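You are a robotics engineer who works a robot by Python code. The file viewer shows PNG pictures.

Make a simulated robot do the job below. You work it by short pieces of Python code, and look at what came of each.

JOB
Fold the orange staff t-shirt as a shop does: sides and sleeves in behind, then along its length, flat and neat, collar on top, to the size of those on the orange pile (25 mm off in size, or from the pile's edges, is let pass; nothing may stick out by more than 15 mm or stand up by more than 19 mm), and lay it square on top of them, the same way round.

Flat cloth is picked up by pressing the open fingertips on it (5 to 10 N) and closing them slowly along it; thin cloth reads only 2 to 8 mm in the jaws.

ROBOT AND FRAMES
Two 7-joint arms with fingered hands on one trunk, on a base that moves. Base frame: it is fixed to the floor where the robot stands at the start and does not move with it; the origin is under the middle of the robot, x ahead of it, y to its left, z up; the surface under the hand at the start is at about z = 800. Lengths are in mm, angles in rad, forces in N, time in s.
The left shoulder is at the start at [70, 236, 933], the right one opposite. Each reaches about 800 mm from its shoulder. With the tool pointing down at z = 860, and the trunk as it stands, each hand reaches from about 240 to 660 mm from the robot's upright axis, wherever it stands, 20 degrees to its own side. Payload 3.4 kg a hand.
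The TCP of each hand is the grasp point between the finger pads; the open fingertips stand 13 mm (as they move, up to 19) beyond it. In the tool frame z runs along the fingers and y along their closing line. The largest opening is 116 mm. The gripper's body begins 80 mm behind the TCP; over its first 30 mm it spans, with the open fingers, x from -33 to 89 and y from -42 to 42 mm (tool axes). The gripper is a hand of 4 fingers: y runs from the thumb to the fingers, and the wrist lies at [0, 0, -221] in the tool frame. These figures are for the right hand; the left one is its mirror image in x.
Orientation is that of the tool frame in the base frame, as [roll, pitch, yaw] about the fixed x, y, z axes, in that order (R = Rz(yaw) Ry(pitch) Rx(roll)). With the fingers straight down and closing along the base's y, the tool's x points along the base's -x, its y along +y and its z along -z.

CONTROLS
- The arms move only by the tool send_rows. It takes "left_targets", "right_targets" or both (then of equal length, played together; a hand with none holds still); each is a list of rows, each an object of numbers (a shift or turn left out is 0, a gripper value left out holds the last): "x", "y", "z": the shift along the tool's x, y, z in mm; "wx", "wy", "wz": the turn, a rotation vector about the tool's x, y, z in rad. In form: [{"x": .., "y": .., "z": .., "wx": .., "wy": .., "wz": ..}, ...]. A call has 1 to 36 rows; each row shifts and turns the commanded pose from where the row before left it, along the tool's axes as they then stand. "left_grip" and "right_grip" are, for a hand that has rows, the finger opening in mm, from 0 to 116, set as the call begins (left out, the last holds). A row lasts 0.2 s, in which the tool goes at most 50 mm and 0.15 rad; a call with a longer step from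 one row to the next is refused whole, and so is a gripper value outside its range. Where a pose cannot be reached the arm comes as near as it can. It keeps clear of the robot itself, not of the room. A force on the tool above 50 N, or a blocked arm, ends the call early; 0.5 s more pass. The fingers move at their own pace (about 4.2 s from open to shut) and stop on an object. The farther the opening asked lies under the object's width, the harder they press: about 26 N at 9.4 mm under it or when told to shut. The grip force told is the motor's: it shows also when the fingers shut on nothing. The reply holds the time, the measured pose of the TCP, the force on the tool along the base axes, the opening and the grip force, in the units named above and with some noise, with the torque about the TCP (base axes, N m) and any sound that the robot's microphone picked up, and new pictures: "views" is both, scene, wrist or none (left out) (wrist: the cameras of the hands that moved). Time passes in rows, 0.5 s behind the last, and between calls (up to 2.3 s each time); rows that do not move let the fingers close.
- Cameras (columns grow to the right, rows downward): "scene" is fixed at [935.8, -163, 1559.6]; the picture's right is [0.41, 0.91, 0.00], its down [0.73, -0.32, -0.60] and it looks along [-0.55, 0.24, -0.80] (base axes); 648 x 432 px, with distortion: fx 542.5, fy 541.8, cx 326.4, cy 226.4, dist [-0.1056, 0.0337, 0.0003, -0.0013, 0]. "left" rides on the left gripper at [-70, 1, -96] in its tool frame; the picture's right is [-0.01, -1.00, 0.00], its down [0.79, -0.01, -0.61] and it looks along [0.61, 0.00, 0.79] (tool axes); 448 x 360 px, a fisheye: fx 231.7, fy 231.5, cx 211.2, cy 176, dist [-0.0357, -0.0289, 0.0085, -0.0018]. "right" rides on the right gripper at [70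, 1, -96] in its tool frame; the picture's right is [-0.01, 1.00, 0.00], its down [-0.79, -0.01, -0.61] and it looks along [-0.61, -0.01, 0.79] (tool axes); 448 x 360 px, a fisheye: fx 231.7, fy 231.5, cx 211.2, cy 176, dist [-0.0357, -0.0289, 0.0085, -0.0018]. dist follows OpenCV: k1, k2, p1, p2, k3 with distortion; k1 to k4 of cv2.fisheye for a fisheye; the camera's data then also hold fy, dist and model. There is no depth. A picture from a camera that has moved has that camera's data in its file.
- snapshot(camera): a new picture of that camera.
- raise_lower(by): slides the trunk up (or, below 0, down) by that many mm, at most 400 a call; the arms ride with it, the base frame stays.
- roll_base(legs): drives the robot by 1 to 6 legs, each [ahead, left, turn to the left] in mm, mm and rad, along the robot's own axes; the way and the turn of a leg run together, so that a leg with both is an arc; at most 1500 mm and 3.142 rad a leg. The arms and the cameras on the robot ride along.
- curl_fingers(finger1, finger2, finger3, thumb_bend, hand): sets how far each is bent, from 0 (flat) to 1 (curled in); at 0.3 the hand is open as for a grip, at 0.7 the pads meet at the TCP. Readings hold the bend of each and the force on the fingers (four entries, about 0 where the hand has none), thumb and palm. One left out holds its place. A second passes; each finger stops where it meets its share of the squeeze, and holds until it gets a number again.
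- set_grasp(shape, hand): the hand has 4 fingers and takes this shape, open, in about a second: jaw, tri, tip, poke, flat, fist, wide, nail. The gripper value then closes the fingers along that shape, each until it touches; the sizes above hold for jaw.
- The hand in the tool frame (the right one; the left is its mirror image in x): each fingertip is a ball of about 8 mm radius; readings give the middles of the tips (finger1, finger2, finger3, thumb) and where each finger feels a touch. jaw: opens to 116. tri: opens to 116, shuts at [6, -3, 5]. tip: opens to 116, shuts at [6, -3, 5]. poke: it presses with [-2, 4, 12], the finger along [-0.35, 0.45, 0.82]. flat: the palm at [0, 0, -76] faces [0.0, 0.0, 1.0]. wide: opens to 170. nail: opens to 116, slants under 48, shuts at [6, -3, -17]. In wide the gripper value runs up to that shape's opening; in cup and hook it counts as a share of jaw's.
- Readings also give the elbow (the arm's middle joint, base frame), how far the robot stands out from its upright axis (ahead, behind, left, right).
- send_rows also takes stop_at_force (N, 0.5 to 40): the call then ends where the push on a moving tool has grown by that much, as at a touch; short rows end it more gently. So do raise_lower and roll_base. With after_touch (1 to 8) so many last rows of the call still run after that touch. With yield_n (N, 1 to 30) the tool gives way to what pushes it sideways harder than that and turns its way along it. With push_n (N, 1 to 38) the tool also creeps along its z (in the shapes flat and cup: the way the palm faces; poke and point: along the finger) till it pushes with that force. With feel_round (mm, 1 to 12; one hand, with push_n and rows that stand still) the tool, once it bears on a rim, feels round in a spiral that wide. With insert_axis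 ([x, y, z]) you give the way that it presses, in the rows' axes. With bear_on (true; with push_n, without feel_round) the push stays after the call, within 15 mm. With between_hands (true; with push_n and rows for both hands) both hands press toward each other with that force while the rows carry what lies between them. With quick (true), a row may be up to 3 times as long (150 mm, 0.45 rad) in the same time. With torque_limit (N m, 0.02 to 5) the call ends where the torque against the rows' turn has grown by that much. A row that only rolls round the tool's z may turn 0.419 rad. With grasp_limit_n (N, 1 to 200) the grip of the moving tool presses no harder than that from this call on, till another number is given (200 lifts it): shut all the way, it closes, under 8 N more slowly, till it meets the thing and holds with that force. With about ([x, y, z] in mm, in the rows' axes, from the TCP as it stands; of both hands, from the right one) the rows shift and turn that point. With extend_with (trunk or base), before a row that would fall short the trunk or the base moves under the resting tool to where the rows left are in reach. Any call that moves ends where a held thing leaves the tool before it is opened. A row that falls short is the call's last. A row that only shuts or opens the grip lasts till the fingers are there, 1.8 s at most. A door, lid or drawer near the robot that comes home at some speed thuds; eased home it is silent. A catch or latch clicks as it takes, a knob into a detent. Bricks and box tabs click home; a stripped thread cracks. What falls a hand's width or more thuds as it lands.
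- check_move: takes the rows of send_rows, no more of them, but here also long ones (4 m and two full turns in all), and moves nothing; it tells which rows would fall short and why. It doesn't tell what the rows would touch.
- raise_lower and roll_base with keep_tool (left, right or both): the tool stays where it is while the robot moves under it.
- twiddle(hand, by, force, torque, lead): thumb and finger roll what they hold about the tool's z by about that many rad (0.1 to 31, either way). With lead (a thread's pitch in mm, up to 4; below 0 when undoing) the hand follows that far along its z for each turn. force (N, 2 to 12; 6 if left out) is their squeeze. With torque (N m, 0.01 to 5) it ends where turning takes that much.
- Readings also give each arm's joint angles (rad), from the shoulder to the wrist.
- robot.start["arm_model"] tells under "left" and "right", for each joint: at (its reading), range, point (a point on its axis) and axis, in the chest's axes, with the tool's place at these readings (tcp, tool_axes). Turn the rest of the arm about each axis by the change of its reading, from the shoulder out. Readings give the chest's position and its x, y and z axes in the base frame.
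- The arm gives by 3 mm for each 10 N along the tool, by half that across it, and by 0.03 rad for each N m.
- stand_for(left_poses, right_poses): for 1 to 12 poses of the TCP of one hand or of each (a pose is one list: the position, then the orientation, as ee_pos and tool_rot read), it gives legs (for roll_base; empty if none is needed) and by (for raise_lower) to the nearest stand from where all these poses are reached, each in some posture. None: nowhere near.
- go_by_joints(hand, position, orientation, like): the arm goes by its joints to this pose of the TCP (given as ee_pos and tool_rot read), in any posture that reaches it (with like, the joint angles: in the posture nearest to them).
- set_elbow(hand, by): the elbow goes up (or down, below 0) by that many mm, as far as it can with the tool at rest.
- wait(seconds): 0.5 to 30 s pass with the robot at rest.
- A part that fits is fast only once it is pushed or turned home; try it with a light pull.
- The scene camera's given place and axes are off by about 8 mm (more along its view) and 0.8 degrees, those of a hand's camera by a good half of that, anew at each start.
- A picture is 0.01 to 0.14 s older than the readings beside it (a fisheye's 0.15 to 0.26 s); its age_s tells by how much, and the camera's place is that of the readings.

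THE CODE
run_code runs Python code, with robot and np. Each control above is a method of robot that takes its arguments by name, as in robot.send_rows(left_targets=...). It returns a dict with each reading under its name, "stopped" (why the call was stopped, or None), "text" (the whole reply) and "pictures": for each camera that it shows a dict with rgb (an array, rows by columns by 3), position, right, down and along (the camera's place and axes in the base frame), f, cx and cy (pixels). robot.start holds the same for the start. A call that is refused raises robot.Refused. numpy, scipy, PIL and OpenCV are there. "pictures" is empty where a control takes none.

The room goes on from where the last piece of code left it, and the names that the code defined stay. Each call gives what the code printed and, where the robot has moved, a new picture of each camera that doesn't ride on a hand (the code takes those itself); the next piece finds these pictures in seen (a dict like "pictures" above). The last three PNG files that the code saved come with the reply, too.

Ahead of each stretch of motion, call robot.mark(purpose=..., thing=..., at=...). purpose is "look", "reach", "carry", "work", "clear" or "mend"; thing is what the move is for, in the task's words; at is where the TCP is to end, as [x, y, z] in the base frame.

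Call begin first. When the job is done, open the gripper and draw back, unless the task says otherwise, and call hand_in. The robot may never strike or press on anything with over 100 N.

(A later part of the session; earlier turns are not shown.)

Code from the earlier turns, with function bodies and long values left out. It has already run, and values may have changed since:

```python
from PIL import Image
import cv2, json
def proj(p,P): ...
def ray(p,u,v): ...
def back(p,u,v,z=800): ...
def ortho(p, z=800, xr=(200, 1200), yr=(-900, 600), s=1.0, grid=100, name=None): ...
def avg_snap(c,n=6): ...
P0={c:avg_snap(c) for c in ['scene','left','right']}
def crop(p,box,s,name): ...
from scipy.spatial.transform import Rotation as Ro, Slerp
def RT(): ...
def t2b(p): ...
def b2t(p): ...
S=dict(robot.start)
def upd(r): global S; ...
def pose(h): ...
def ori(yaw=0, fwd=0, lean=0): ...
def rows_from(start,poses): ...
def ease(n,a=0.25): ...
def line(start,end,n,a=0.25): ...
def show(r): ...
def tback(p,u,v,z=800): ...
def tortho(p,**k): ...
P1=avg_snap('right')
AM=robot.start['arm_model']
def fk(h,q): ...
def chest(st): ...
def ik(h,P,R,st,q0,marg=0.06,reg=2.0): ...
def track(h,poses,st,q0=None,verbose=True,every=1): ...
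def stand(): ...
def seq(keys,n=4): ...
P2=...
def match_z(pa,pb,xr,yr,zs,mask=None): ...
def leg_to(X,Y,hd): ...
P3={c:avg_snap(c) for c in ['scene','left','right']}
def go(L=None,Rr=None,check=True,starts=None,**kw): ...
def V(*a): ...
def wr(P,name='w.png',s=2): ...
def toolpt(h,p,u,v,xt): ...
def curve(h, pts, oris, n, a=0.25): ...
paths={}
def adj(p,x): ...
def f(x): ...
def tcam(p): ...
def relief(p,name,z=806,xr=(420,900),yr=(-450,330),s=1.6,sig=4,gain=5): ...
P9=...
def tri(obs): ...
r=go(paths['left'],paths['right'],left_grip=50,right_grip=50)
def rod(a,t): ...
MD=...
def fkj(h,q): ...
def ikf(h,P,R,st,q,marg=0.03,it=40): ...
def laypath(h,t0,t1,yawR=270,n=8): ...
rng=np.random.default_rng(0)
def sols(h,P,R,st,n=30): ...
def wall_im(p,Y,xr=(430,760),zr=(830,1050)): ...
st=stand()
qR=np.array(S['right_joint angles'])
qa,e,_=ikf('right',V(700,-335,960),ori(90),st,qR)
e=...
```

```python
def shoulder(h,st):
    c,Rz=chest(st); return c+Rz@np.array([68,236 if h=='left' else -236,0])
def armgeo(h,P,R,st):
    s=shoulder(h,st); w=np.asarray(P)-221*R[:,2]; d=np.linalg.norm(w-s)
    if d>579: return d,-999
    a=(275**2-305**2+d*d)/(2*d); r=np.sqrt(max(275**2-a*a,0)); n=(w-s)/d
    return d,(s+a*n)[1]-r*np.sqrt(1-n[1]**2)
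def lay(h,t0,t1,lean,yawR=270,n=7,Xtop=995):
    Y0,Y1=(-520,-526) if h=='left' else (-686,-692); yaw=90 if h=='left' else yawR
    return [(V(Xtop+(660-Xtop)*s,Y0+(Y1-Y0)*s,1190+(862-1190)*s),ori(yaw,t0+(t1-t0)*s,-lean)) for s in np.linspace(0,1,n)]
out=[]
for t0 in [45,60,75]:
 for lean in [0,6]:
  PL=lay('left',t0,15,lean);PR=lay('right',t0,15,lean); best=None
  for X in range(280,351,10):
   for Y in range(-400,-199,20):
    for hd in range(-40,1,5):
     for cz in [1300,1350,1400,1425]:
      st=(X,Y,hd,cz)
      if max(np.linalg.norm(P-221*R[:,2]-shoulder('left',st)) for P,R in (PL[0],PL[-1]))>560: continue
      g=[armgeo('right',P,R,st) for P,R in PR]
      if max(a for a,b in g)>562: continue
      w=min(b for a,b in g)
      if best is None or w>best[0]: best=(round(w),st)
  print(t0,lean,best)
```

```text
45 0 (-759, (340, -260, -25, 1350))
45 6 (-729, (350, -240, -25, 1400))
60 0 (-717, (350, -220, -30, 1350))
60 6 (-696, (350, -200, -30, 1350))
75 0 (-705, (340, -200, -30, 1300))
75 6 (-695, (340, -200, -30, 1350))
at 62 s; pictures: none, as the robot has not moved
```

```python
def to_robot(p,st):
    Rz=Ro.from_euler('z',np.radians(st[2])).as_matrix(); return Rz.T@(p-np.array([st[0],st[1],0]))
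s0=(-3.6,0.7,-13.0); s9=(110,-52.5,-0.3)
for z in [150,200,250]:
    print(z,'P9 foot front-right',to_robot(tback(P9,922/3,402/3,z),s9).round(),'rear-right',to_robot(tback(P9,1010/3,392/3,z),s9).round(),
      '| scene foot',to_robot(tback(P0['scene'],405/2,472/2,z),s0).round(),to_robot(tback(P0['scene'],537/2,430/2,z),s0).round(),
      '| left cam',to_robot(tback(P0['left'],498/2,322/2,z),s0).round(),to_robot(tback(P0['left'],582/2,322/2,z),s0).round())
for z in [700,800,900]:
    print(z,'P9 upper',to_robot(tback(P9,1095/3,700/3,z),s9).round(),to_robot(tback(P9,1150/3,950/3,z),s9).round())
def trk(h,poses,st,q,tag=''):
    for P,R in poses:
        q,e,pts=ikf(h,P,R,st,q); print(tag,h,np.round(P),round(e,1),q.round(2),'elb',pts[3].round())
    return q
def trq(h,poses,st,q):
    w=0
    for P,R in poses: q,e,pts=ikf(h,P,R,st,q); w=max(w,e)
    print('  ',h,np.round(P),'worst',round(w,1),q.round(2),'elb',pts[3].round()); return q
stA=stand(); stB=(stA[0],stA[1],stA[2],1350); stC=(345,-220,-30,1350)
def rel(P,R,a,b):  # pose riding from stand a to stand b
    ca,Ra=chest(a);cb,Rb=chest(b); return cb+Rb@Ra.T@(P-ca),Rb@Ra.T@R
for h,X,yaw0 in [('left',688,0),('right',522,180)]:
    q=np.array(S[h+'_joint angles']); p0=pose(h)
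    q=trq(h,line(p0,(V(X,-49,880),ori(yaw0)),10),stA,q); q=trq(h,[(V(X,-49,820),ori(yaw0))],stA,q)
    q=trq(h,line((V(X,-49,1057),ori(yaw0)),(V(X,-49,1195),ori(yaw0)),5),stB,q)
    PLy=lay(h,60,15,0); pre=rel(*PLy[0],stC,stB); print('   pre',pre[0].round())
    q=trq(h,line((V(X,-49,1195),ori(yaw0)),pre,20),stB,q)
    q=trk(h,PLy,stC,q)
```

```text
150 P9 foot front-right [-99. -35. 150.] rear-right [-239.  -36.  150.] | scene foot [-138.  -93.  150.] [-130.  131.  150.] | left cam [-137.   97.  150.] [-134. -137.  150.]
200 P9 foot front-right [-79. -64. 200.] rear-right [-210.  -64.  200.] | scene foot [-99. -95. 200.] [-91. 121. 200.] | left cam [-104.  107.  200.] [-100. -115.  200.]
250 P9 foot front-right [-59. -93. 250.] rear-right [-181.  -93.  250.] | scene foot [-61. -97. 250.] [-53. 111. 250.] | left cam [-71. 117. 250.] [-67. -94. 250.]
700 P9 upper [ -43. -106.  700.] [-1199.  1855.   700.]
800 P9 upper [  67. -270.  800.] [-587.  840.  800.]
900 P9 upper [ 178. -435.  900.] [  25. -175.  900.]
   left [688. -49. 880.] worst 0.2 [ 1.69  0.13 -1.79  1.17 -1.38  1.43 -0.56] elb [ 505.  192. 1139.]
   left [688. -49. 820.] worst 0.1 [ 1.59  0.11 -1.85  1.14 -1.43  1.33 -0.56] elb [ 506.  186. 1110.]
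   left [ 688.  -49. 1195.] worst 0.3 [ 1.81  0.13 -1.72  1.14 -1.3   1.56 -0.58] elb [ 499.  191. 1411.]
   pre [ 871.   15. 1190.]
   left [ 871.   15. 1190.] worst 0.2 [ 1.69 -0.09 -2.02  0.89 -2.26  1.31  1.74] elb [ 501.  133. 1371.]
 left [ 995. -520. 1190.] 0.1 [ 1.69 -0.09 -2.02  0.89 -2.26  1.31  1.74] elb [ 734. -232. 1371.]
 left [ 939. -521. 1135.] 0.2 [ 1.64 -0.09 -2.    1.03 -2.21  1.38  1.83] elb [ 736. -231. 1359.]
 left [ 883. -522. 1081.] 0.1 [ 1.57 -0.1  -1.98  1.1  -2.17  1.4   1.91] elb [ 733. -235. 1339.]
 left [ 828. -523. 1026.] 0.1 [ 1.47 -0.14 -1.96  1.11 -2.14  1.39  1.97] elb [ 724. -241. 1313.]
 left [ 772. -524.  971.] 0.1 [ 1.36 -0.19 -1.96  1.08 -2.11  1.35  2.01] elb [ 708. -248. 1284.]
 left [ 716. -525.  917.] 0.1 [ 1.22 -0.26 -1.97  0.99 -2.09  1.28  2.01] elb [ 685. -255. 1252.]
 left [ 660. -526.  862.] 0.3 [ 1.06 -0.35 -1.99  0.82 -2.07  1.18  1.96] elb [ 650. -261. 1220.]
   right [522. -49. 880.] worst 0.2 [ 1.77  0.32 -1.79  1.93 -1.44  1.36  0.01] elb [ 497. -347. 1160.]
   right [522. -49. 820.] worst 0.0 [ 1.68  0.29 -1.89  1.9  -1.57  1.26  0.03] elb [ 502. -339. 1133.]
   right [ 522.  -49. 1195.] worst 0.0 [ 1.89  0.34 -1.66  1.91 -1.28  1.49 -0.02] elb [ 487. -352. 1431.]
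   pre [ 954. -129. 1190.]
   right [ 954. -129. 1190.] worst 33.5 [ 1.64  0.32 -1.94  0.85 -1.46  0.29 -2.97] elb [ 501. -349. 1359.]
 right [ 995. -686. 1190.] 33.5 [ 1.64  0.32 -1.94  0.85 -1.46  0.29 -2.97] elb [ 492. -648. 1359.]
 right [ 939. -687. 1135.] 3.2 [ 1.57  0.46 -1.86  1.06 -1.57  0.4  -2.97] elb [ 466. -673. 1341.]
 right [ 883. -688. 1081.] 0.2 [ 1.57  0.57 -1.95  1.23 -1.63  0.44 -2.89] elb [ 439. -693. 1339.]
 right [ 828. -689. 1026.] 0.1 [ 1.55  0.66 -2.03  1.36 -1.7   0.47 -2.82] elb [ 418. -705. 1334.]
 right [ 772. -690.  971.] 0.1 [ 1.51  0.71 -2.1   1.43 -1.73  0.5  -2.8 ] elb [ 403. -711. 1324.]
 right [ 716. -691.  917.] 0.1 [ 1.45  0.74 -2.16  1.45 -1.75  0.52 -2.8 ] elb [ 393. -714. 1310.]
 right [ 660. -692.  862.] 0.1 [ 1.37  0.74 -2.21  1.42 -1.74  0.53 -2.82] elb [ 388. -712. 1291.]
at 62 s; pictures: none, as the robot has not moved
```

```python
def nullscan(h,P,R,st,q0,step=0.12,n=25):
    out=[]
    q0,e,pts=ikf(h,P,R,st,np.array(q0),marg=-1); 
    for sgn in [-1,1]:
        q=q0.copy(); prev=None; lst=[]
        for k in range(n):
            J=fkj(h,q)[3]; nv=np.linalg.svd(J)[2][-1]
            nv=nv*(np.sign(nv[2])*sgn if prev is None else np.sign(nv@prev)); prev=nv
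            q,e,pts=ikf(h,P,R,st,q+step*nv,marg=-1); rg=MD[h]['rg']
            m=np.minimum(q-rg[:,0],rg[:,1]-q)
            lst.append((q.copy(),pts[3],m.min(),m.argmin()+1))
        out=(lst[::-1] if sgn<0 else out+lst)
    return out
for stC,t0 in [((345,-220,-30,1350),60),((345,-240,-28,1350),55),((345,-250,-25,1380),50)]:
    print(stC,t0)
    PR=lay('right',t0,15,0); PL=lay('left',t0,15,0)
    for h,(P,R),q0 in [('right',PR[0],[1.64,0.32,-1.94,0.85,-1.46,0.29,-2.97]),('right',PR[-1],[1.37,0.74,-2.21,1.42,-1.74,0.53,-2.82]),('left',PL[-1],[1.06,-0.35,-1.99,0.82,-2.07,1.18,1.96])]:
        o=[a for a in nullscan(h,P,R,stC,q0) if a[2]>0]
        print(' ',h,P,len(o),armgeo(h,P,R,stC))
        if o:
            for a in [o[0],max(o,key=lambda a:a[2]),o[-1]]: print('     ',a[0].round(2),a[1].round(),round(a[2],2),a[3])
```

```text
(345, -220, -30, 1350) 60
  right [ 995. -686. 1190.] 0 (np.float64(561.7675827917554), np.float64(-633.5274931681893))
  right [ 660. -692.  862.] 13 (np.float64(475.0977909457562), np.float64(-712.9445993141408))
      [ 1.55  0.6  -2.53  1.42 -1.54  0.36 -2.8 ] [ 423. -701. 1322.] 0.03 3
      [ 1.42  0.71 -2.3   1.42 -1.69  0.49 -2.81] [ 396. -710. 1299.] 0.19 7
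      [ 0.84  0.84 -1.42  1.42 -2.05  0.86 -3.  ] [ 333. -699. 1218.] 0.01 7
  left [ 660. -526.  862.] 12 (np.float64(552.4402482353888), np.float64(-321.2816056343323))
      [ 1.13 -0.39 -2.13  0.82 -1.91  1.12  1.99] [ 649. -270. 1234.] 0.01 2
      [ 0.82 -0.31 -1.55  0.82 -2.54  1.34  1.82] [ 632. -241. 1180.] 0.09 2
      [ 0.66 -0.33 -1.27  0.82 -2.86  1.4   1.69] [ 608. -233. 1159.] 0.0 5
(345, -240, -28, 1350) 55
  right [ 995. -686. 1190.] 0 (np.float64(553.9848446827519), np.float64(-658.6022713486147))
  right [ 660. -692.  862.] 16 (np.float64(459.30899379879963), np.float64(-736.3193955060698))
      [ 1.54  0.67 -2.49  1.51 -1.77  0.39 -2.59] [ 424. -727. 1320.] 0.07 3
      [ 1.34  0.81 -2.16  1.51 -1.89  0.57 -2.69] [ 388. -736. 1287.] 0.31 7
      [ 0.59  0.84 -1.1   1.51 -2.22  0.98 -2.99] [ 320. -706. 1190.] 0.01 7
  left [ 660. -526.  862.] 13 (np.float64(541.5723597172059), np.float64(-337.3619830281326))
      [ 1.2  -0.38 -2.21  0.93 -1.85  1.08  2.06] [ 660. -279. 1246.] 0.02 2
      [ 0.81 -0.26 -1.58  0.93 -2.54  1.37  1.84] [ 641. -240. 1174.] 0.15 2
      [ 0.64 -0.28 -1.3   0.93 -2.85  1.43  1.7 ] [ 613. -231. 1150.] 0.01 5
(345, -250, -25, 1380) 50
  right [ 995. -686. 1190.] 0 (np.float64(549.7925295122109), np.float64(-671.5854567405452))
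  right [ 660. -692.  862.] 17 (np.float64(464.6050581926423), np.float64(-742.5659655190068))
      [ 1.46  0.67 -2.52  1.48 -1.91  0.33 -2.42] [ 445. -732. 1334.] 0.05 3
      [ 1.21  0.84 -2.1   1.48 -2.    0.54 -2.62] [ 399. -743. 1297.] 0.38 7
      [ 0.47  0.84 -1.03  1.48 -2.28  0.92 -2.97] [ 328. -709. 1207.] 0.03 7
  left [ 660. -526.  862.] 9 (np.float64(557.9844992637114), np.float64(-328.89202782180166))
      [ 0.94 -0.39 -1.97  0.75 -2.19  1.15  1.9 ] [ 630. -264. 1228.] 0.01 2
      [ 0.75 -0.35 -1.6   0.75 -2.58  1.26  1.78] [ 614. -248. 1199.] 0.05 2
      [ 0.64 -0.36 -1.38  0.75 -2.82  1.3   1.68] [ 597. -242. 1186.] 0.04 5
at 62 s; pictures: none, as the robot has not moved
```

```python
def Rz_(d): return Ro.from_euler('z',np.radians(d)).as_matrix()
def lay2(h,t0,t1,y0,y1,n=6,Xtop=995):
    Y0,Y1=(-520,-526) if h=='left' else (-686,-692); yaw=90 if h=='left' else 270
    o=[(V(Xtop+(660-Xtop)*s,Y0+(Y1-Y0)*s,1190+(862-1190)*s),Rz_(y0+(y1-y0)*s)@ori(yaw,t0+(t1-t0)*s)) for s in np.linspace(0,1,n)]
    o.append((V(632,Y1,868),Rz_(y1)@ori(yaw,t1-5))); o.append((V(625,Y1+10,940),Rz_(y1)@ori(yaw,t1)))
    return o
def dry(stC,t0,t1,y0,y1):
    stA=stand(); stB=(stA[0],stA[1],stA[2],stC[3]); dz=V(0,0,stC[3]-stA[3]); a={}
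    for h,X,yaw0 in [('left',688,0),('right',522,180)]:
        ps=line(pose(h),(V(X,-49,880),ori(yaw0)),4,a=0)+[(V(X,-49,820),ori(yaw0)),(V(X,-49,1190)-dz,ori(yaw0))]
        PL=[rel(P,R,stC,stA) for P,R in lay2(h,t0,t1,y0,y1)]
        ps+=line(ps[-1],PL[0],8,a=0)+PL[1:]
        a[h+'_targets']=rows_from(pose(h),ps)
    print(stC,t0,t1,y0,y1,'->',robot.check_move(**a)['text'].split('fingertips')[0])
dry((345,-230,-29,1340),58,15,-9,-3)
dry((345,-240,-28,1330),55,15,-9,-3)
dry((345,-220,-30,1320),60,20,-10,-4)
```

```text
(345, -230, -29, 1340) 58 15 -9 -3 -> every row is in reach
left 
(345, -240, -28, 1330) 55 15 -9 -3 -> every row is in reach
left 
(345, -220, -30, 1320) 60 20 -10 -4 -> left hand would fall short: row 9 (row 9: the arm would meet the other arm; short by 8.0 mm and 0.087 rad; another posture of the arm reaches the last pose; with extend_with the robot looks for a place from which the rows are in reach)
right hand would fall short: row 9 (row 9: the arm would meet the other arm; short by 19.0 mm and 0.087 rad; another posture of the arm reaches the last pose; with extend_with the robot looks for a place from which the rows are in reach)
left
at 62 s; pictures: scene
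```

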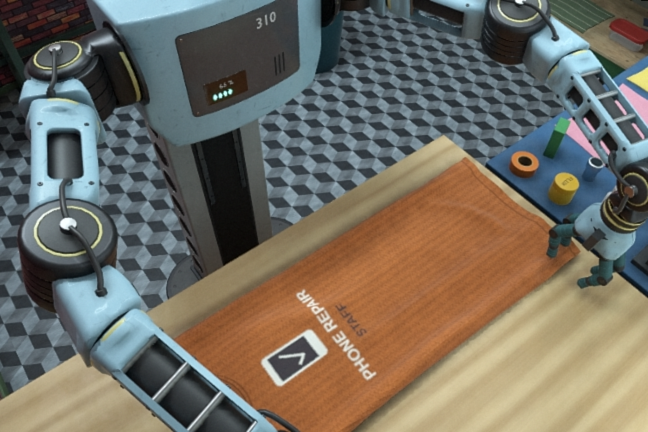

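```python
pl,Rl=pose('left'); pr,Rr0=pose('right')
L=curve('left',[pl,(756,240,856),(725,100,885),(690,-35,865),(688,-49,845)],[Rl,ori(85,-5),ori(42),ori(3),ori(0)],16)
Rr=curve('right',[pr,(754,-330,856),(630,-200,890),(530,-60,868),(522,-49,845)],[Rr0,ori(95,-5),ori(137),ori(177),ori(180)],16)
robot.mark(purpose='reach',thing='orange staff t-shirt',at=t2b([688,-49,820]).round().tolist())
r=go(L,Rr)
if r:
    P16={c:avg_snap(c,4) for c in ['scene','left','right']}; wr(P16,s=1.7)
    tortho(P16['scene'],z=810,xr=(380,850),yr=(-500,380),s=1.5,grid=50,name='a.png')
    A=tortho(P16['left'],z=810,xr=(430,800),yr=(-260,160),s=1.7,grid=50);B=tortho(P16['right'],z=810,xr=(430,800),yr=(-260,160),s=1.7,grid=50)
    Image.fromarray(np.hstack([A,B])).save('b.png')
```

```text
stopped: None t 65.2
left T [688.3 -49.6 843.5] z_t [ 0.  0. -1.] y_t [-0.01  1.    0.  ] F [-0.3 -0.7  0.2] w 50.8 gf 0.0 elb [ 505.  189. 1125.] q [1.642, 0.127, -1.838, 1.175, -1.41, 1.361, -0.539]
right T [521.4 -49.5 845.5] z_t [-0.   -0.01 -1.  ] y_t [-0.   -1.    0.01] F [ 0.1 -0.9  0.3] w 50.2 gf 0.1 elb [ 497. -342. 1149.] q [1.733, 0.286, -1.857, 1.918, -1.504, 1.3, 0.03]
base T [158.3 -52.2] 0.1 chest z 1113.4 out [620.0, 260.0, 320.0, 340.0]
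at 65 s; pictures: scene, w.png, a.png, b.png
```

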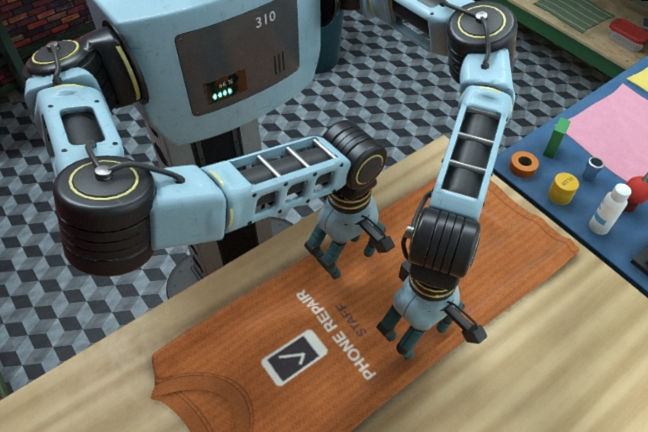

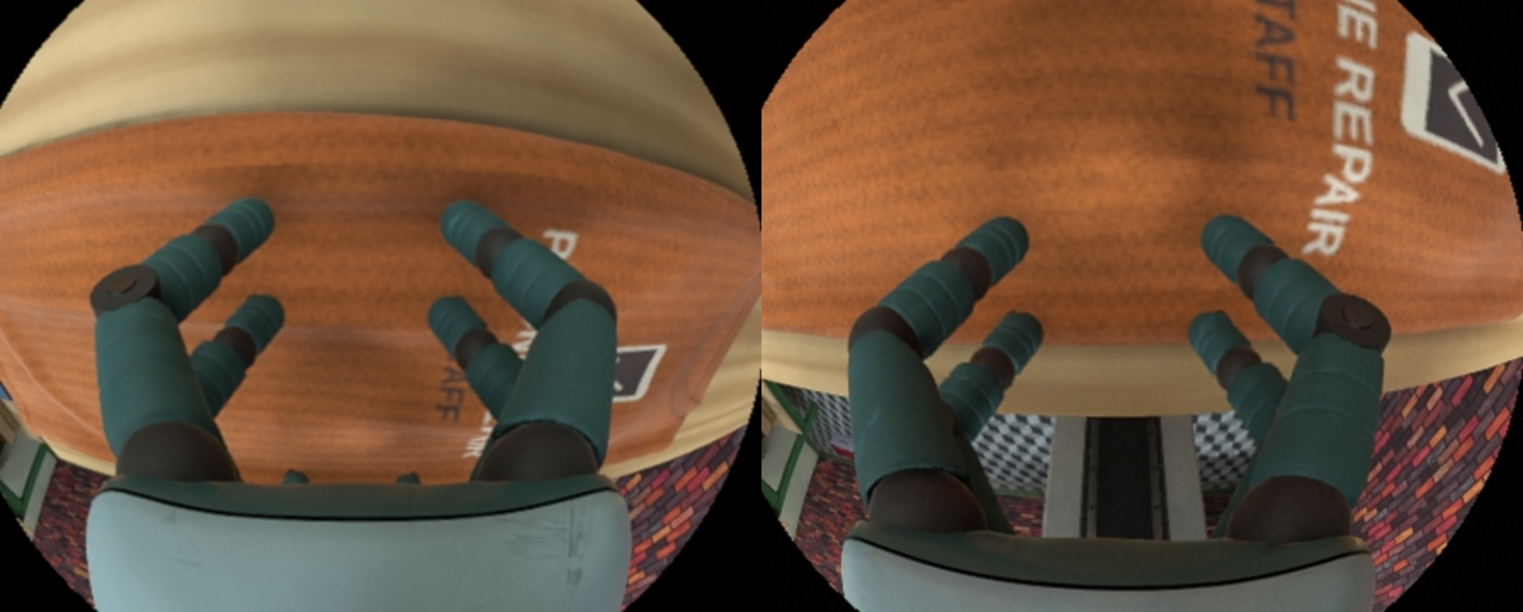

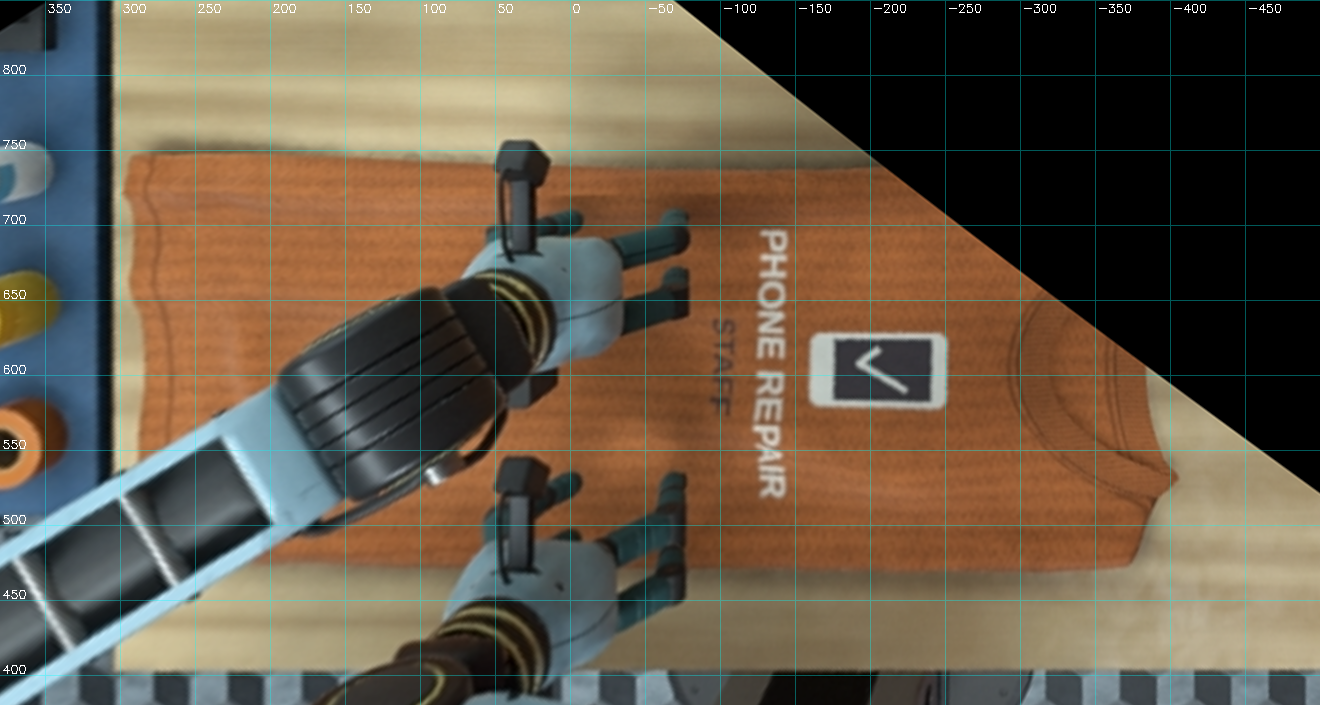

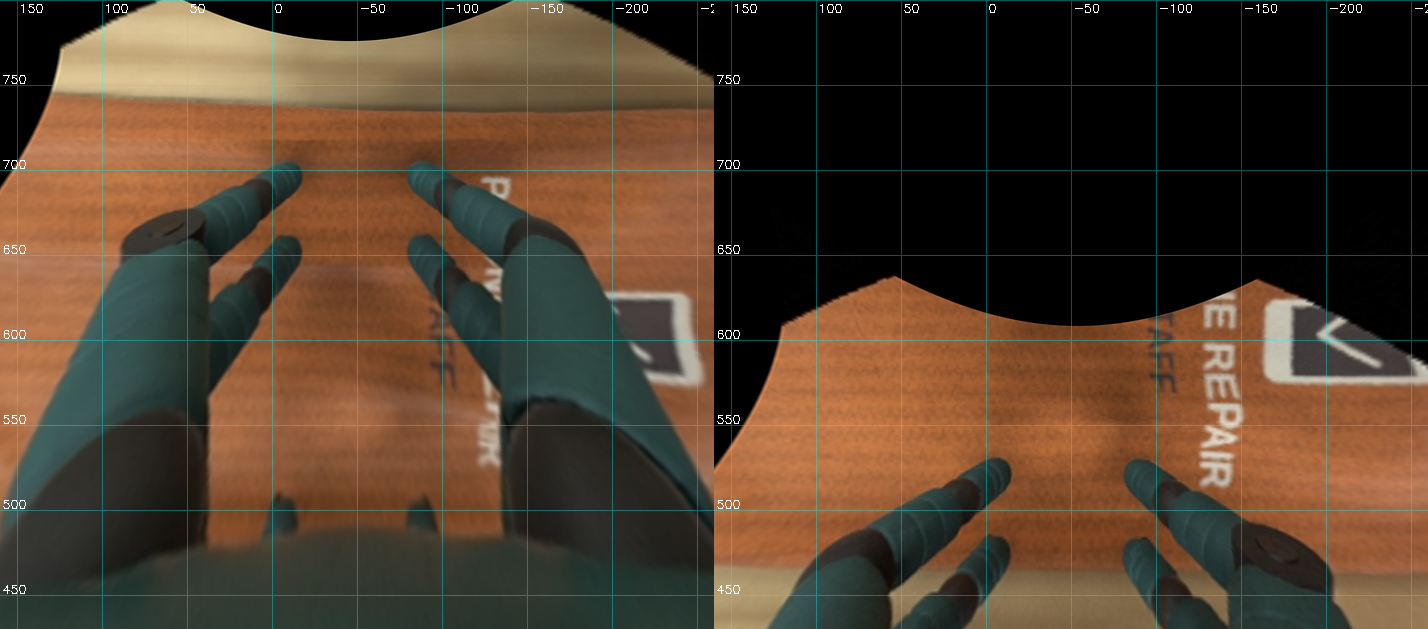

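```python
L=line(pose('left'),(V(687,-49,830),ori(0)),3,a=0); L+= [L[-1]]*8
Rr=line(pose('right'),(V(520,-49,831),ori(180)),3,a=0); Rr+=[Rr[-1]]*8
r=go(L,Rr,push_n=8)
if r and 4<S['left_ft_force'][2]<13 and 4<S['right_ft_force'][2]<13:
    Z=[dict(x=0)]*11
    r=upd(robot.send_rows(left_targets=Z,right_targets=Z,left_grip=0,right_grip=0,push_n=8)); show(r)
    P17={c:avg_snap(c,3) for c in ['scene','left','right']}; wr(P17,s=1.7)
    crop(P17['scene'],(130,120,620,432),3,'a.png')
    print(S['left_fingertips'],S['right_fingertips'])
```

```text
stopped: None t 67.9
left T [687.1 -50.  818.1] z_t [ 0.01  0.   -1.  ] y_t [0. 1. 0.] F [ 0.7 -0.1  8.1] w 49.0 gf 0.0 elb [ 506.  185. 1112.] q [1.593, 0.115, -1.859, 1.152, -1.436, 1.319, -0.553]
right T [519.6 -48.6 817.6] z_t [ 0.  0. -1.] y_t [ 0.01 -1.   -0.  ] F [-0.8 -1.3  6.9] w 50.2 gf 0.0 elb [ 499. -338. 1135.] q [1.682, 0.274, -1.902, 1.904, -1.569, 1.25, 0.033]
base T [158.3 -52.2] 0.1 chest z 1113.4 out [620.0, 260.0, 310.0, 340.0]
stopped: None t 72.7
left T [686.9 -49.3 818.1] z_t [ 0.  0. -1.] y_t [0. 1. 0.] F [ 0.4 -0.3  8.5] w 10.8 gf 25.9 elb [ 505.  187. 1112.] q [1.593, 0.117, -1.859, 1.155, -1.436, 1.319, -0.553]
right T [519.4 -48.8 817.8] z_t [ 0.  0. -1.] y_t [ 0.01 -1.   -0.  ] F [ 0.5 -0.5  6.9] w 5.3 gf 26.3 elb [ 499. -339. 1135.] q [1.684, 0.276, -1.902, 1.906, -1.571, 1.25, 0.035]
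base T [158.3 -52.2] 0.1 chest z 1113.4 out [620.0, 260.0, 310.0, 340.0]
[[-19.9, 9.7, 4.3], [19.2, 11.0, 4.0], [18.6, -9.8, 2.9], [-18.6, -8.6, 1.3]] [[19.2, 11.8, 3.2], [-19.1, 9.9, 3.5], [-19.2, -9.3, 4.1], [17.3, -6.7, 2.3]]
at 73 s; pictures: scene, w.png, a.png
```

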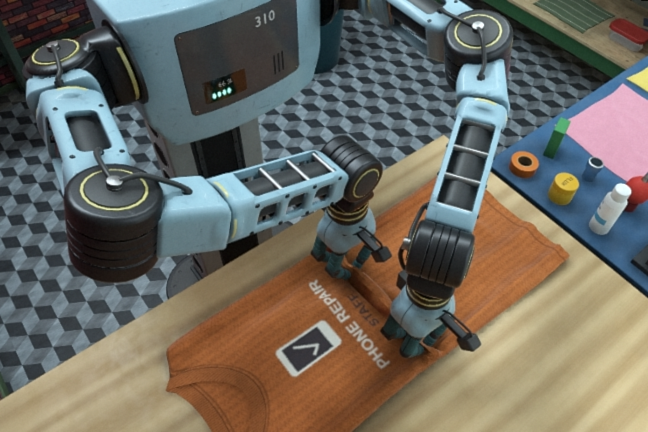

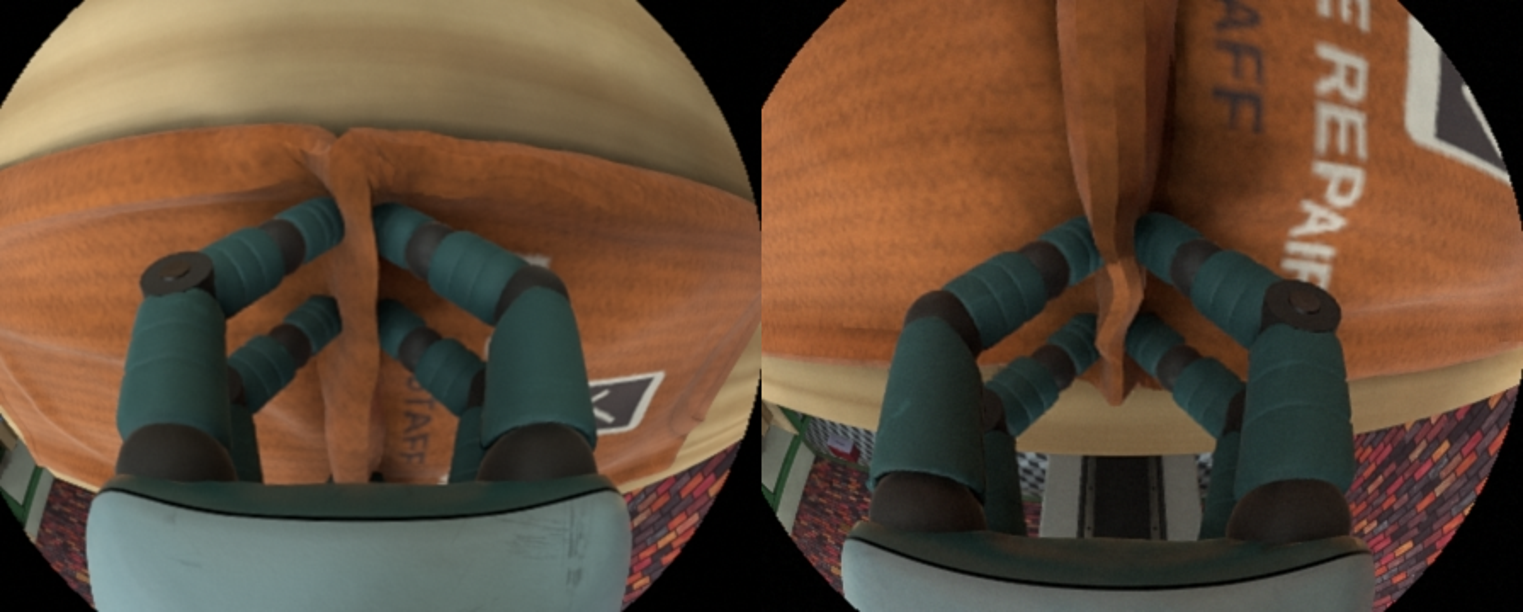

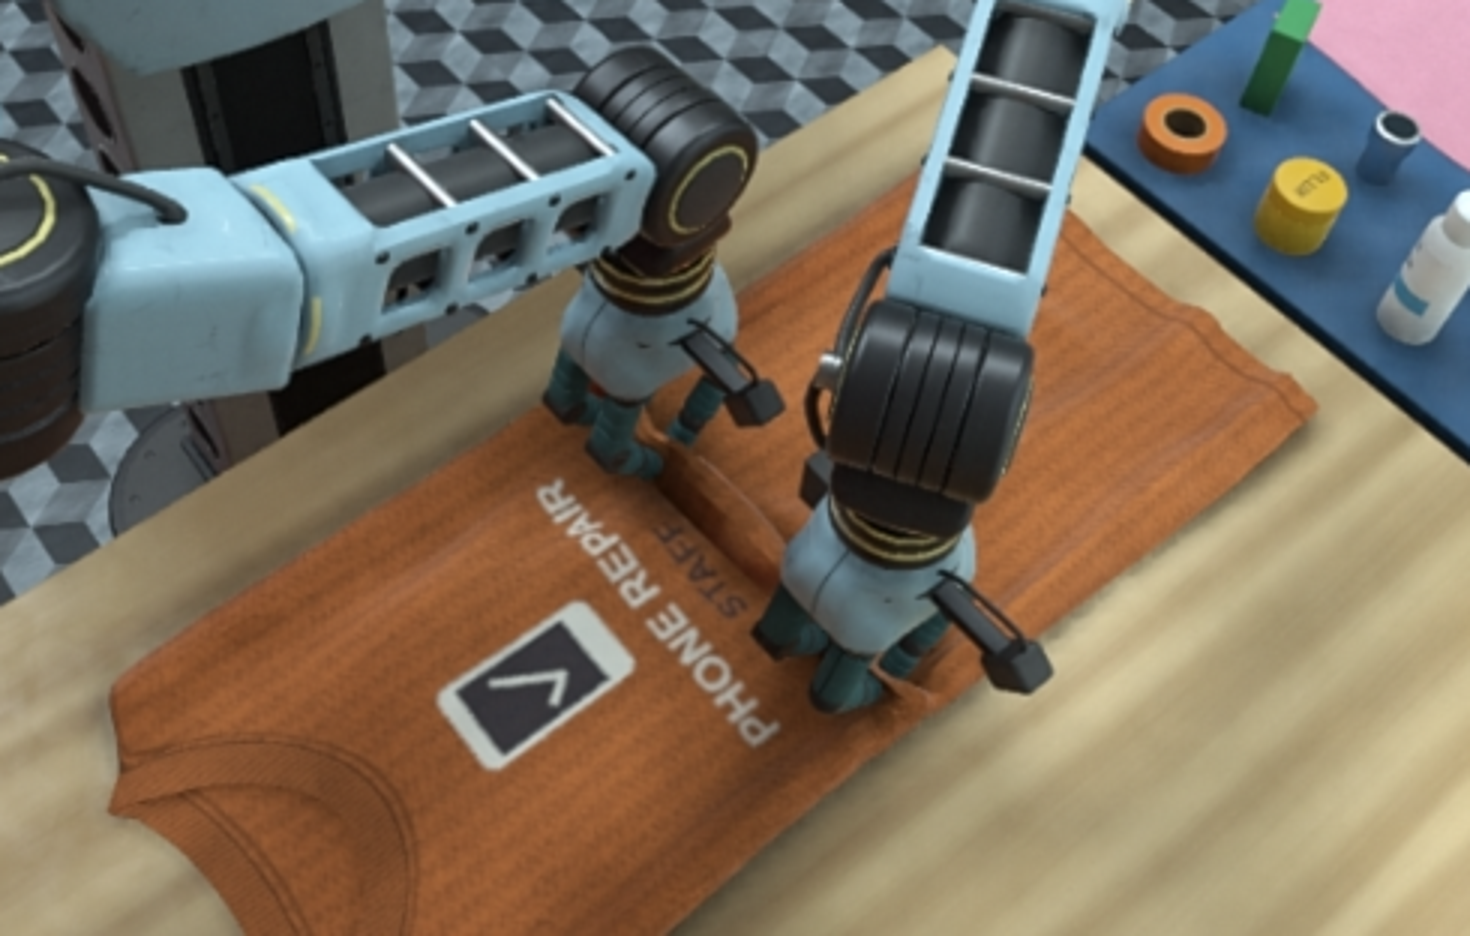

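```python
robot.mark(purpose='work',thing='orange staff t-shirt',at=t2b([687,-49,1045]).round().tolist())
r=upd(robot.raise_lower(by=227)); show(r)
P18={c:avg_snap(c,3) for c in ['scene','left','right']}; wr(P18,s=1.7)
crop(P18['scene'],(100,60,600,432),3,'a.png')
```

```text
stopped: None t 76.6
left T [ 687.3  -49.8 1041.6] z_t [ 0.  0. -1.] y_t [0. 1. 0.] F [-0.1 -0.1 -0.8] w 10.8 gf 26.2 elb [ 505.  187. 1338.] q [1.59, 0.117, -1.861, 1.161, -1.44, 1.314, -0.548]
right T [ 519.8  -48.7 1040.3] z_t [ 0.  0. -1.] y_t [ 0.01 -1.   -0.  ] F [ 0.6 -0.4 -0.9] w 5.3 gf 26.2 elb [ 499. -338. 1359.] q [1.676, 0.272, -1.906, 1.906, -1.58, 1.246, 0.04]
base T [158.3 -52.2] 0.1 chest z 1340.2 out [620.0, 260.0, 310.0, 340.0]
at 77 s; pictures: scene, w.png, a.png
```

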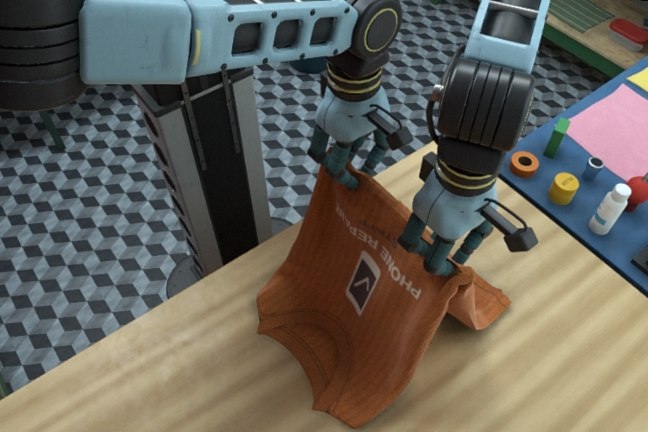

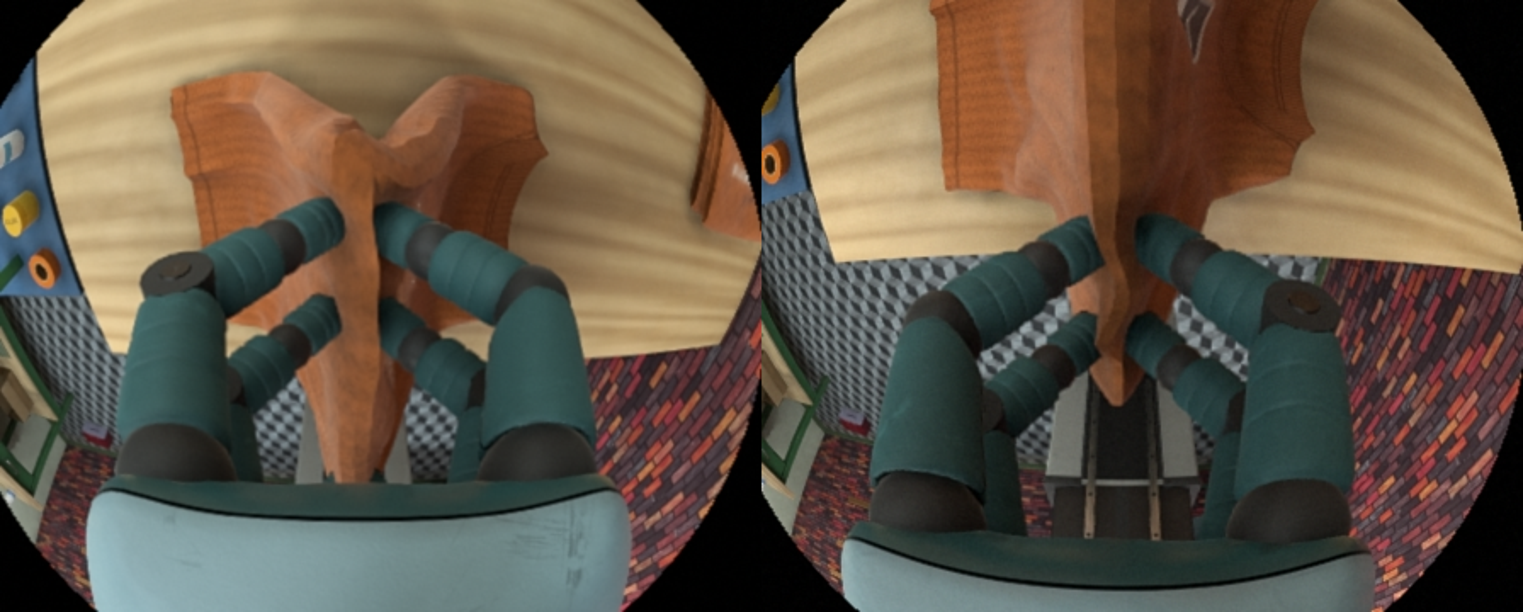

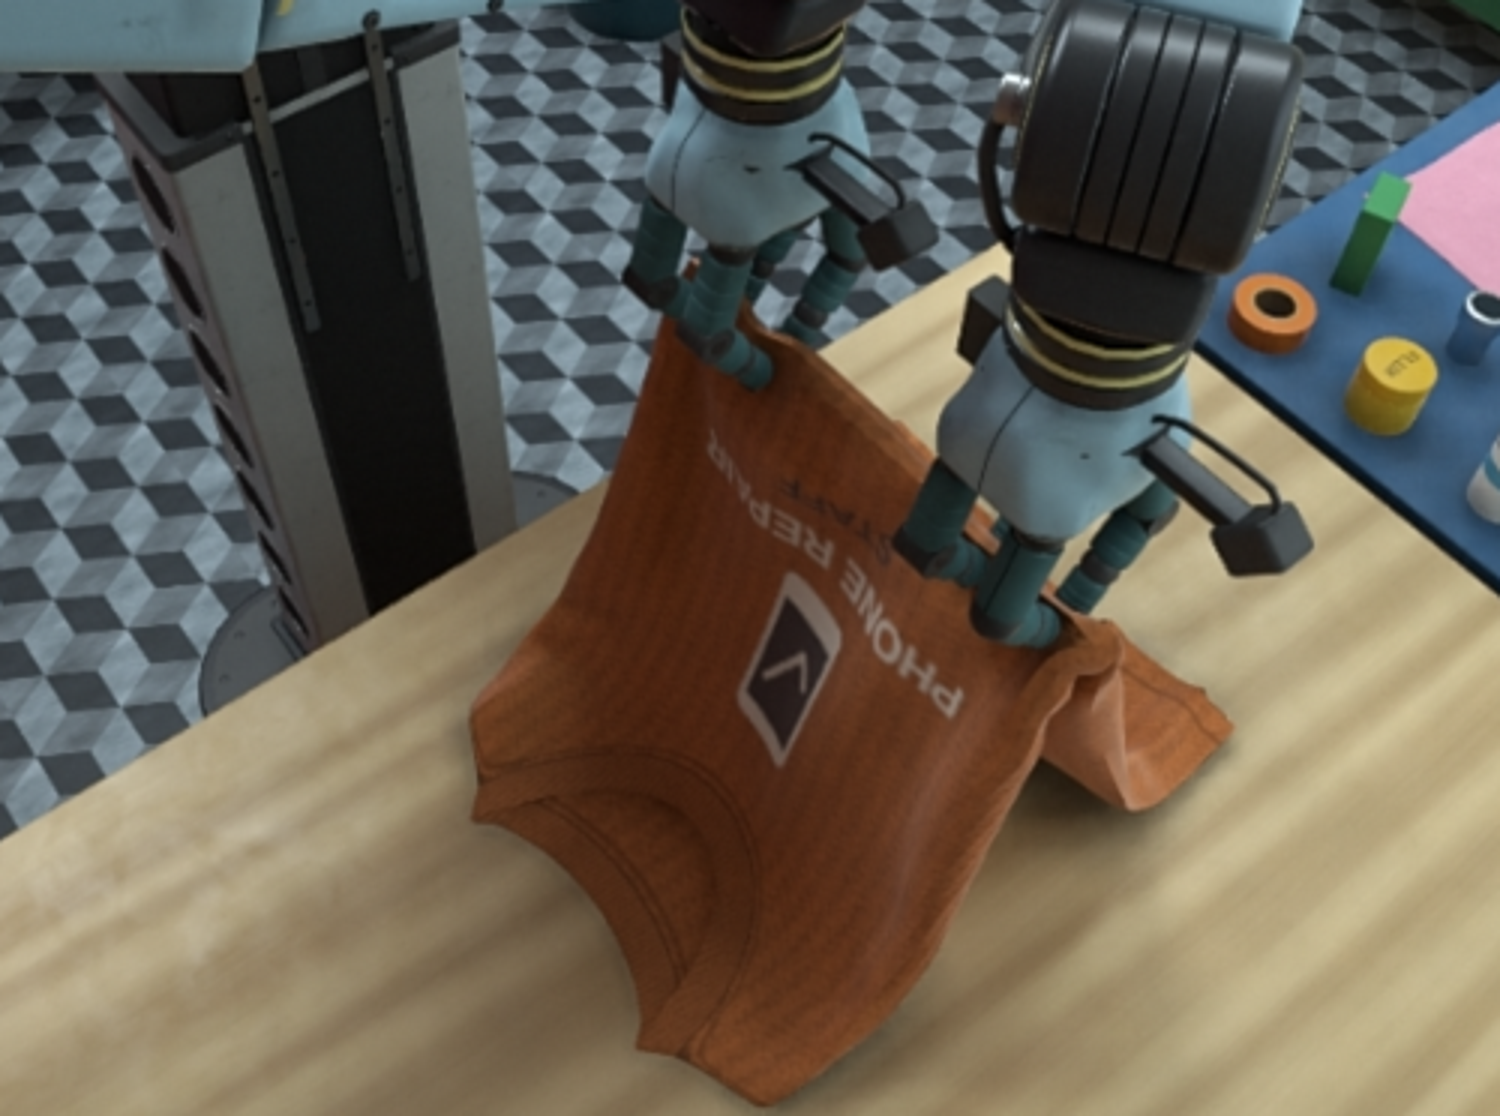

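```python
robot.mark(purpose='work',thing='orange staff t-shirt',at=t2b([687,-49,1195]).round().tolist())
L=line(pose('left'),(V(687.5,-49.5,1195),ori(0)),10); Rr=line(pose('right'),(V(519.5,-49,1195),ori(180)),10)
r=go(L,Rr)
P19={c:avg_snap(c,4) for c in ['scene','left','right']}; wr(P19,s=1.7)
crop(P19['scene'],(180,20,600,400),3,'a.png')
```

```text
stopped: None t 79.6
left T [ 687.2  -48.9 1195.5] z_t [-0.   -0.01 -1.  ] y_t [ 0.    1.   -0.01] F [-0.3 -0.4 -0.9] w 10.8 gf 25.7 elb [ 497.  194. 1406.] q [1.826, 0.147, -1.7, 1.164, -1.3, 1.583, -0.567]
right T [ 520.5  -49.5 1196.4] z_t [-0.  0. -1.] y_t [-0. -1. -0.] F [ 0.4 -0.8 -0.6] w 5.3 gf 25.9 elb [ 483. -353. 1425.] q [1.897, 0.335, -1.625, 1.902, -1.258, 1.522, -0.021]
base T [158.3 -52.2] 0.1 chest z 1340.0 out [620.0, 260.0, 320.0, 350.0]
at 80 s; pictures: scene, w.png, a.png
```

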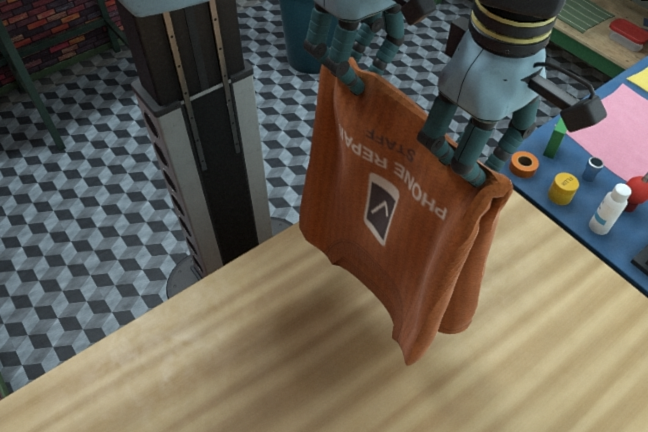

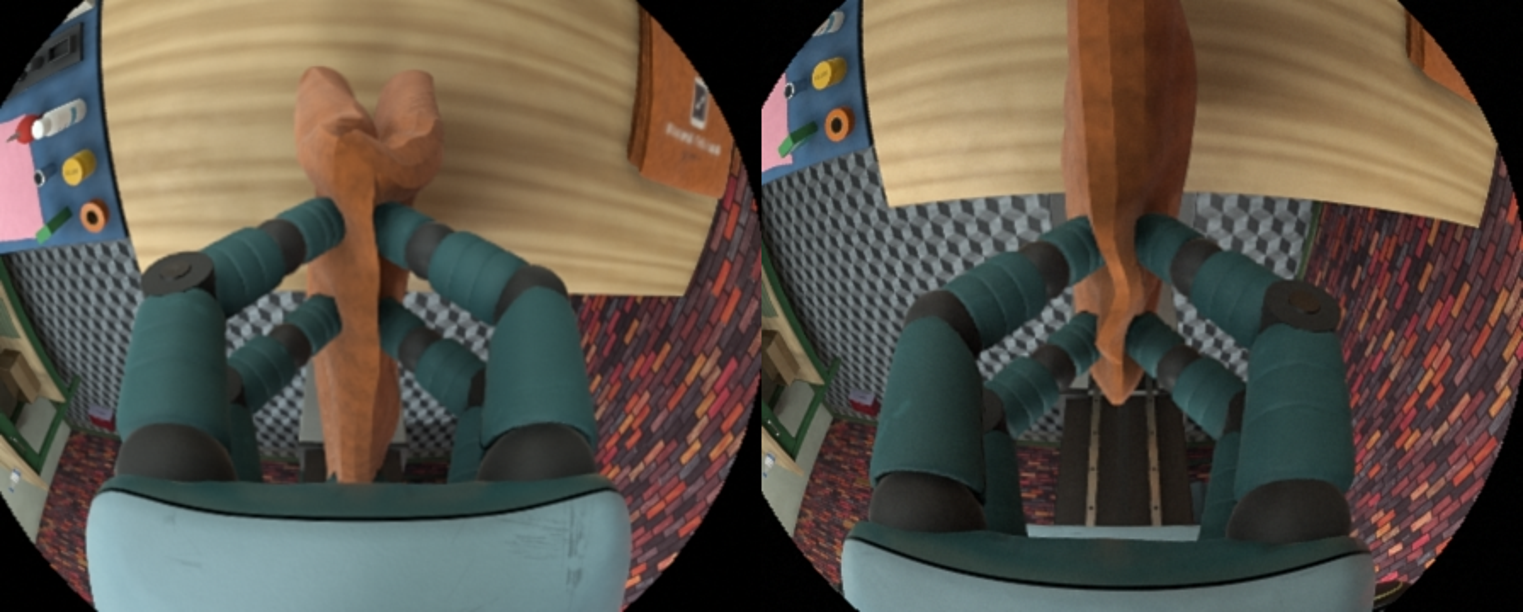

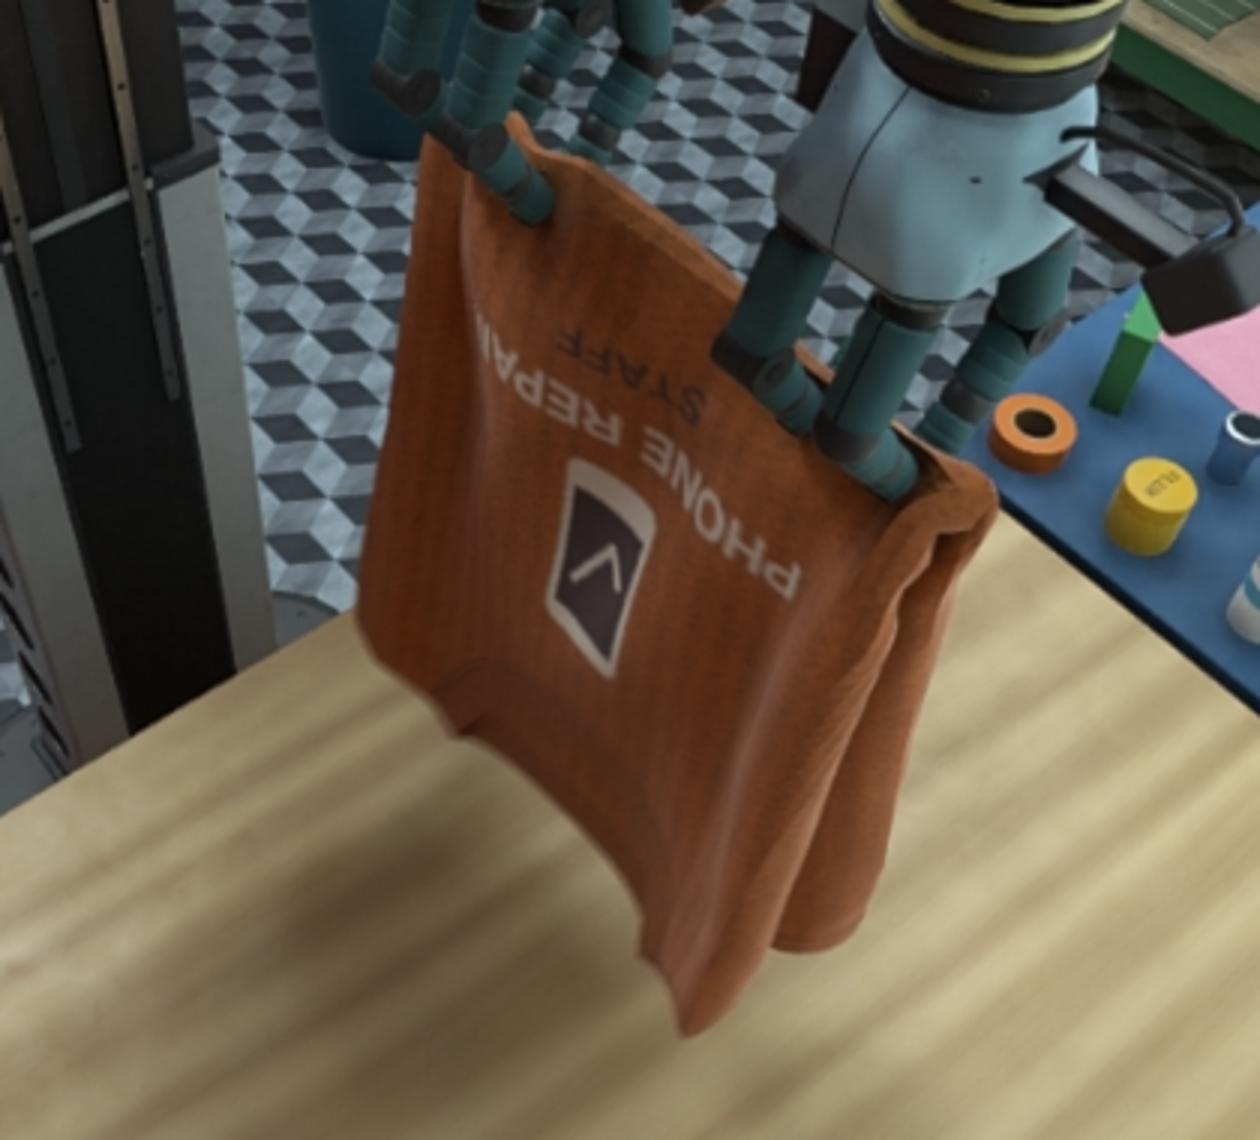

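```python
for n,(u,v) in dict(farHPS=(643,950),nearHPS=(458,737),farSh=(688,1035),nearSh=(365,640),hemfar=(820,950)).items():
    print(n,[tback(P19['scene'],180+u/3,20+v/3,z).round().tolist() for z in (830,850,870)])
stC=(345,-230,-29,1340); stB=stand(); HW=84.0
def pair(c,ang,tilt,yaw=0,hw=HW):
    # c: middle between the hands; ang: turn of the packet (90 = collar to +X); tilt toward the collar side
    Rz=Rz_(ang-90); o={}
    for h,sg,y in [('left',1,90),('right',-1,270)]:
        o[h]=(np.asarray(c,float)+Rz@V(0,sg*hw,0),Rz@Rz_(yaw)@ori(y,tilt))
    return o
cpre=rel(V(880,-603,1197),np.eye(3),stC,stB)[0]; apre=90+(stB[2]-stC[2]); print(cpre,apre)
c0=(pose('left')[0]+pose('right')[0])/2
L=[];Rr=[]
for s in ease(26,0.25):
    s2=np.clip((s-0.3)/0.7,0,1); s2=s2*s2*(3-2*s2)
    o=pair(c0+(cpre-c0)*(0.4*s+0.6*s2),apre*s,45*s2,-7*s2); L.append(o['left']);Rr.append(o['right'])
robot.mark(purpose='carry',thing='orange staff t-shirt',at=t2b([660,-526,862]).round().tolist())
r=go(L,Rr)
if r:
    P20={c:avg_snap(c,4) for c in ['scene','left','right']}; wr(P20,s=1.7)
```

```text
farHPS [[675.0, -75.0, 830.0], [681.0, -83.0, 850.0], [687.0, -91.0, 870.0]]
nearHPS [[523.0, -71.0, 830.0], [533.0, -79.0, 850.0], [543.0, -87.0, 870.0]]
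farSh [[722.0, -88.0, 830.0], [726.0, -96.0, 850.0], [731.0, -103.0, 870.0]]
nearSh [[441.0, -73.0, 830.0], [453.0, -81.0, 850.0], [465.0, -89.0, 870.0]]
hemfar [[729.0, -7.0, 830.0], [734.0, -17.0, 850.0], [738.0, -26.0, 870.0]]
[ 807.18559257 -117.38013733 1197.        ] 119.14991662654819
stopped: None t 86.5
left T [ 766.4  -43.6 1196.8] z_t [ 0.66  0.27 -0.7 ] y_t [-0.65 -0.27 -0.71] F [ 0.4 -1.3 -1.5] w 9.9 gf 26.1 elb [ 490.  166. 1430.] q [1.946, 0.035, -1.979, 1.396, -1.923, 1.388, 1.806]
right T [ 847.3 -190.8 1197.1] z_t [ 0.66  0.27 -0.71] y_t [0.66 0.26 0.71] F [-0.6 -1.3 -1.7] w 5.6 gf 25.9 elb [ 459. -438. 1368.] q [1.71, 0.674, -1.724, 1.454, -1.834, 0.801, -2.59]
base T [158.3 -52.2] 0.1 chest z 1340.4 out [720.0, 260.0, 300.0, 460.0]
at 87 s; pictures: scene, w.png
```

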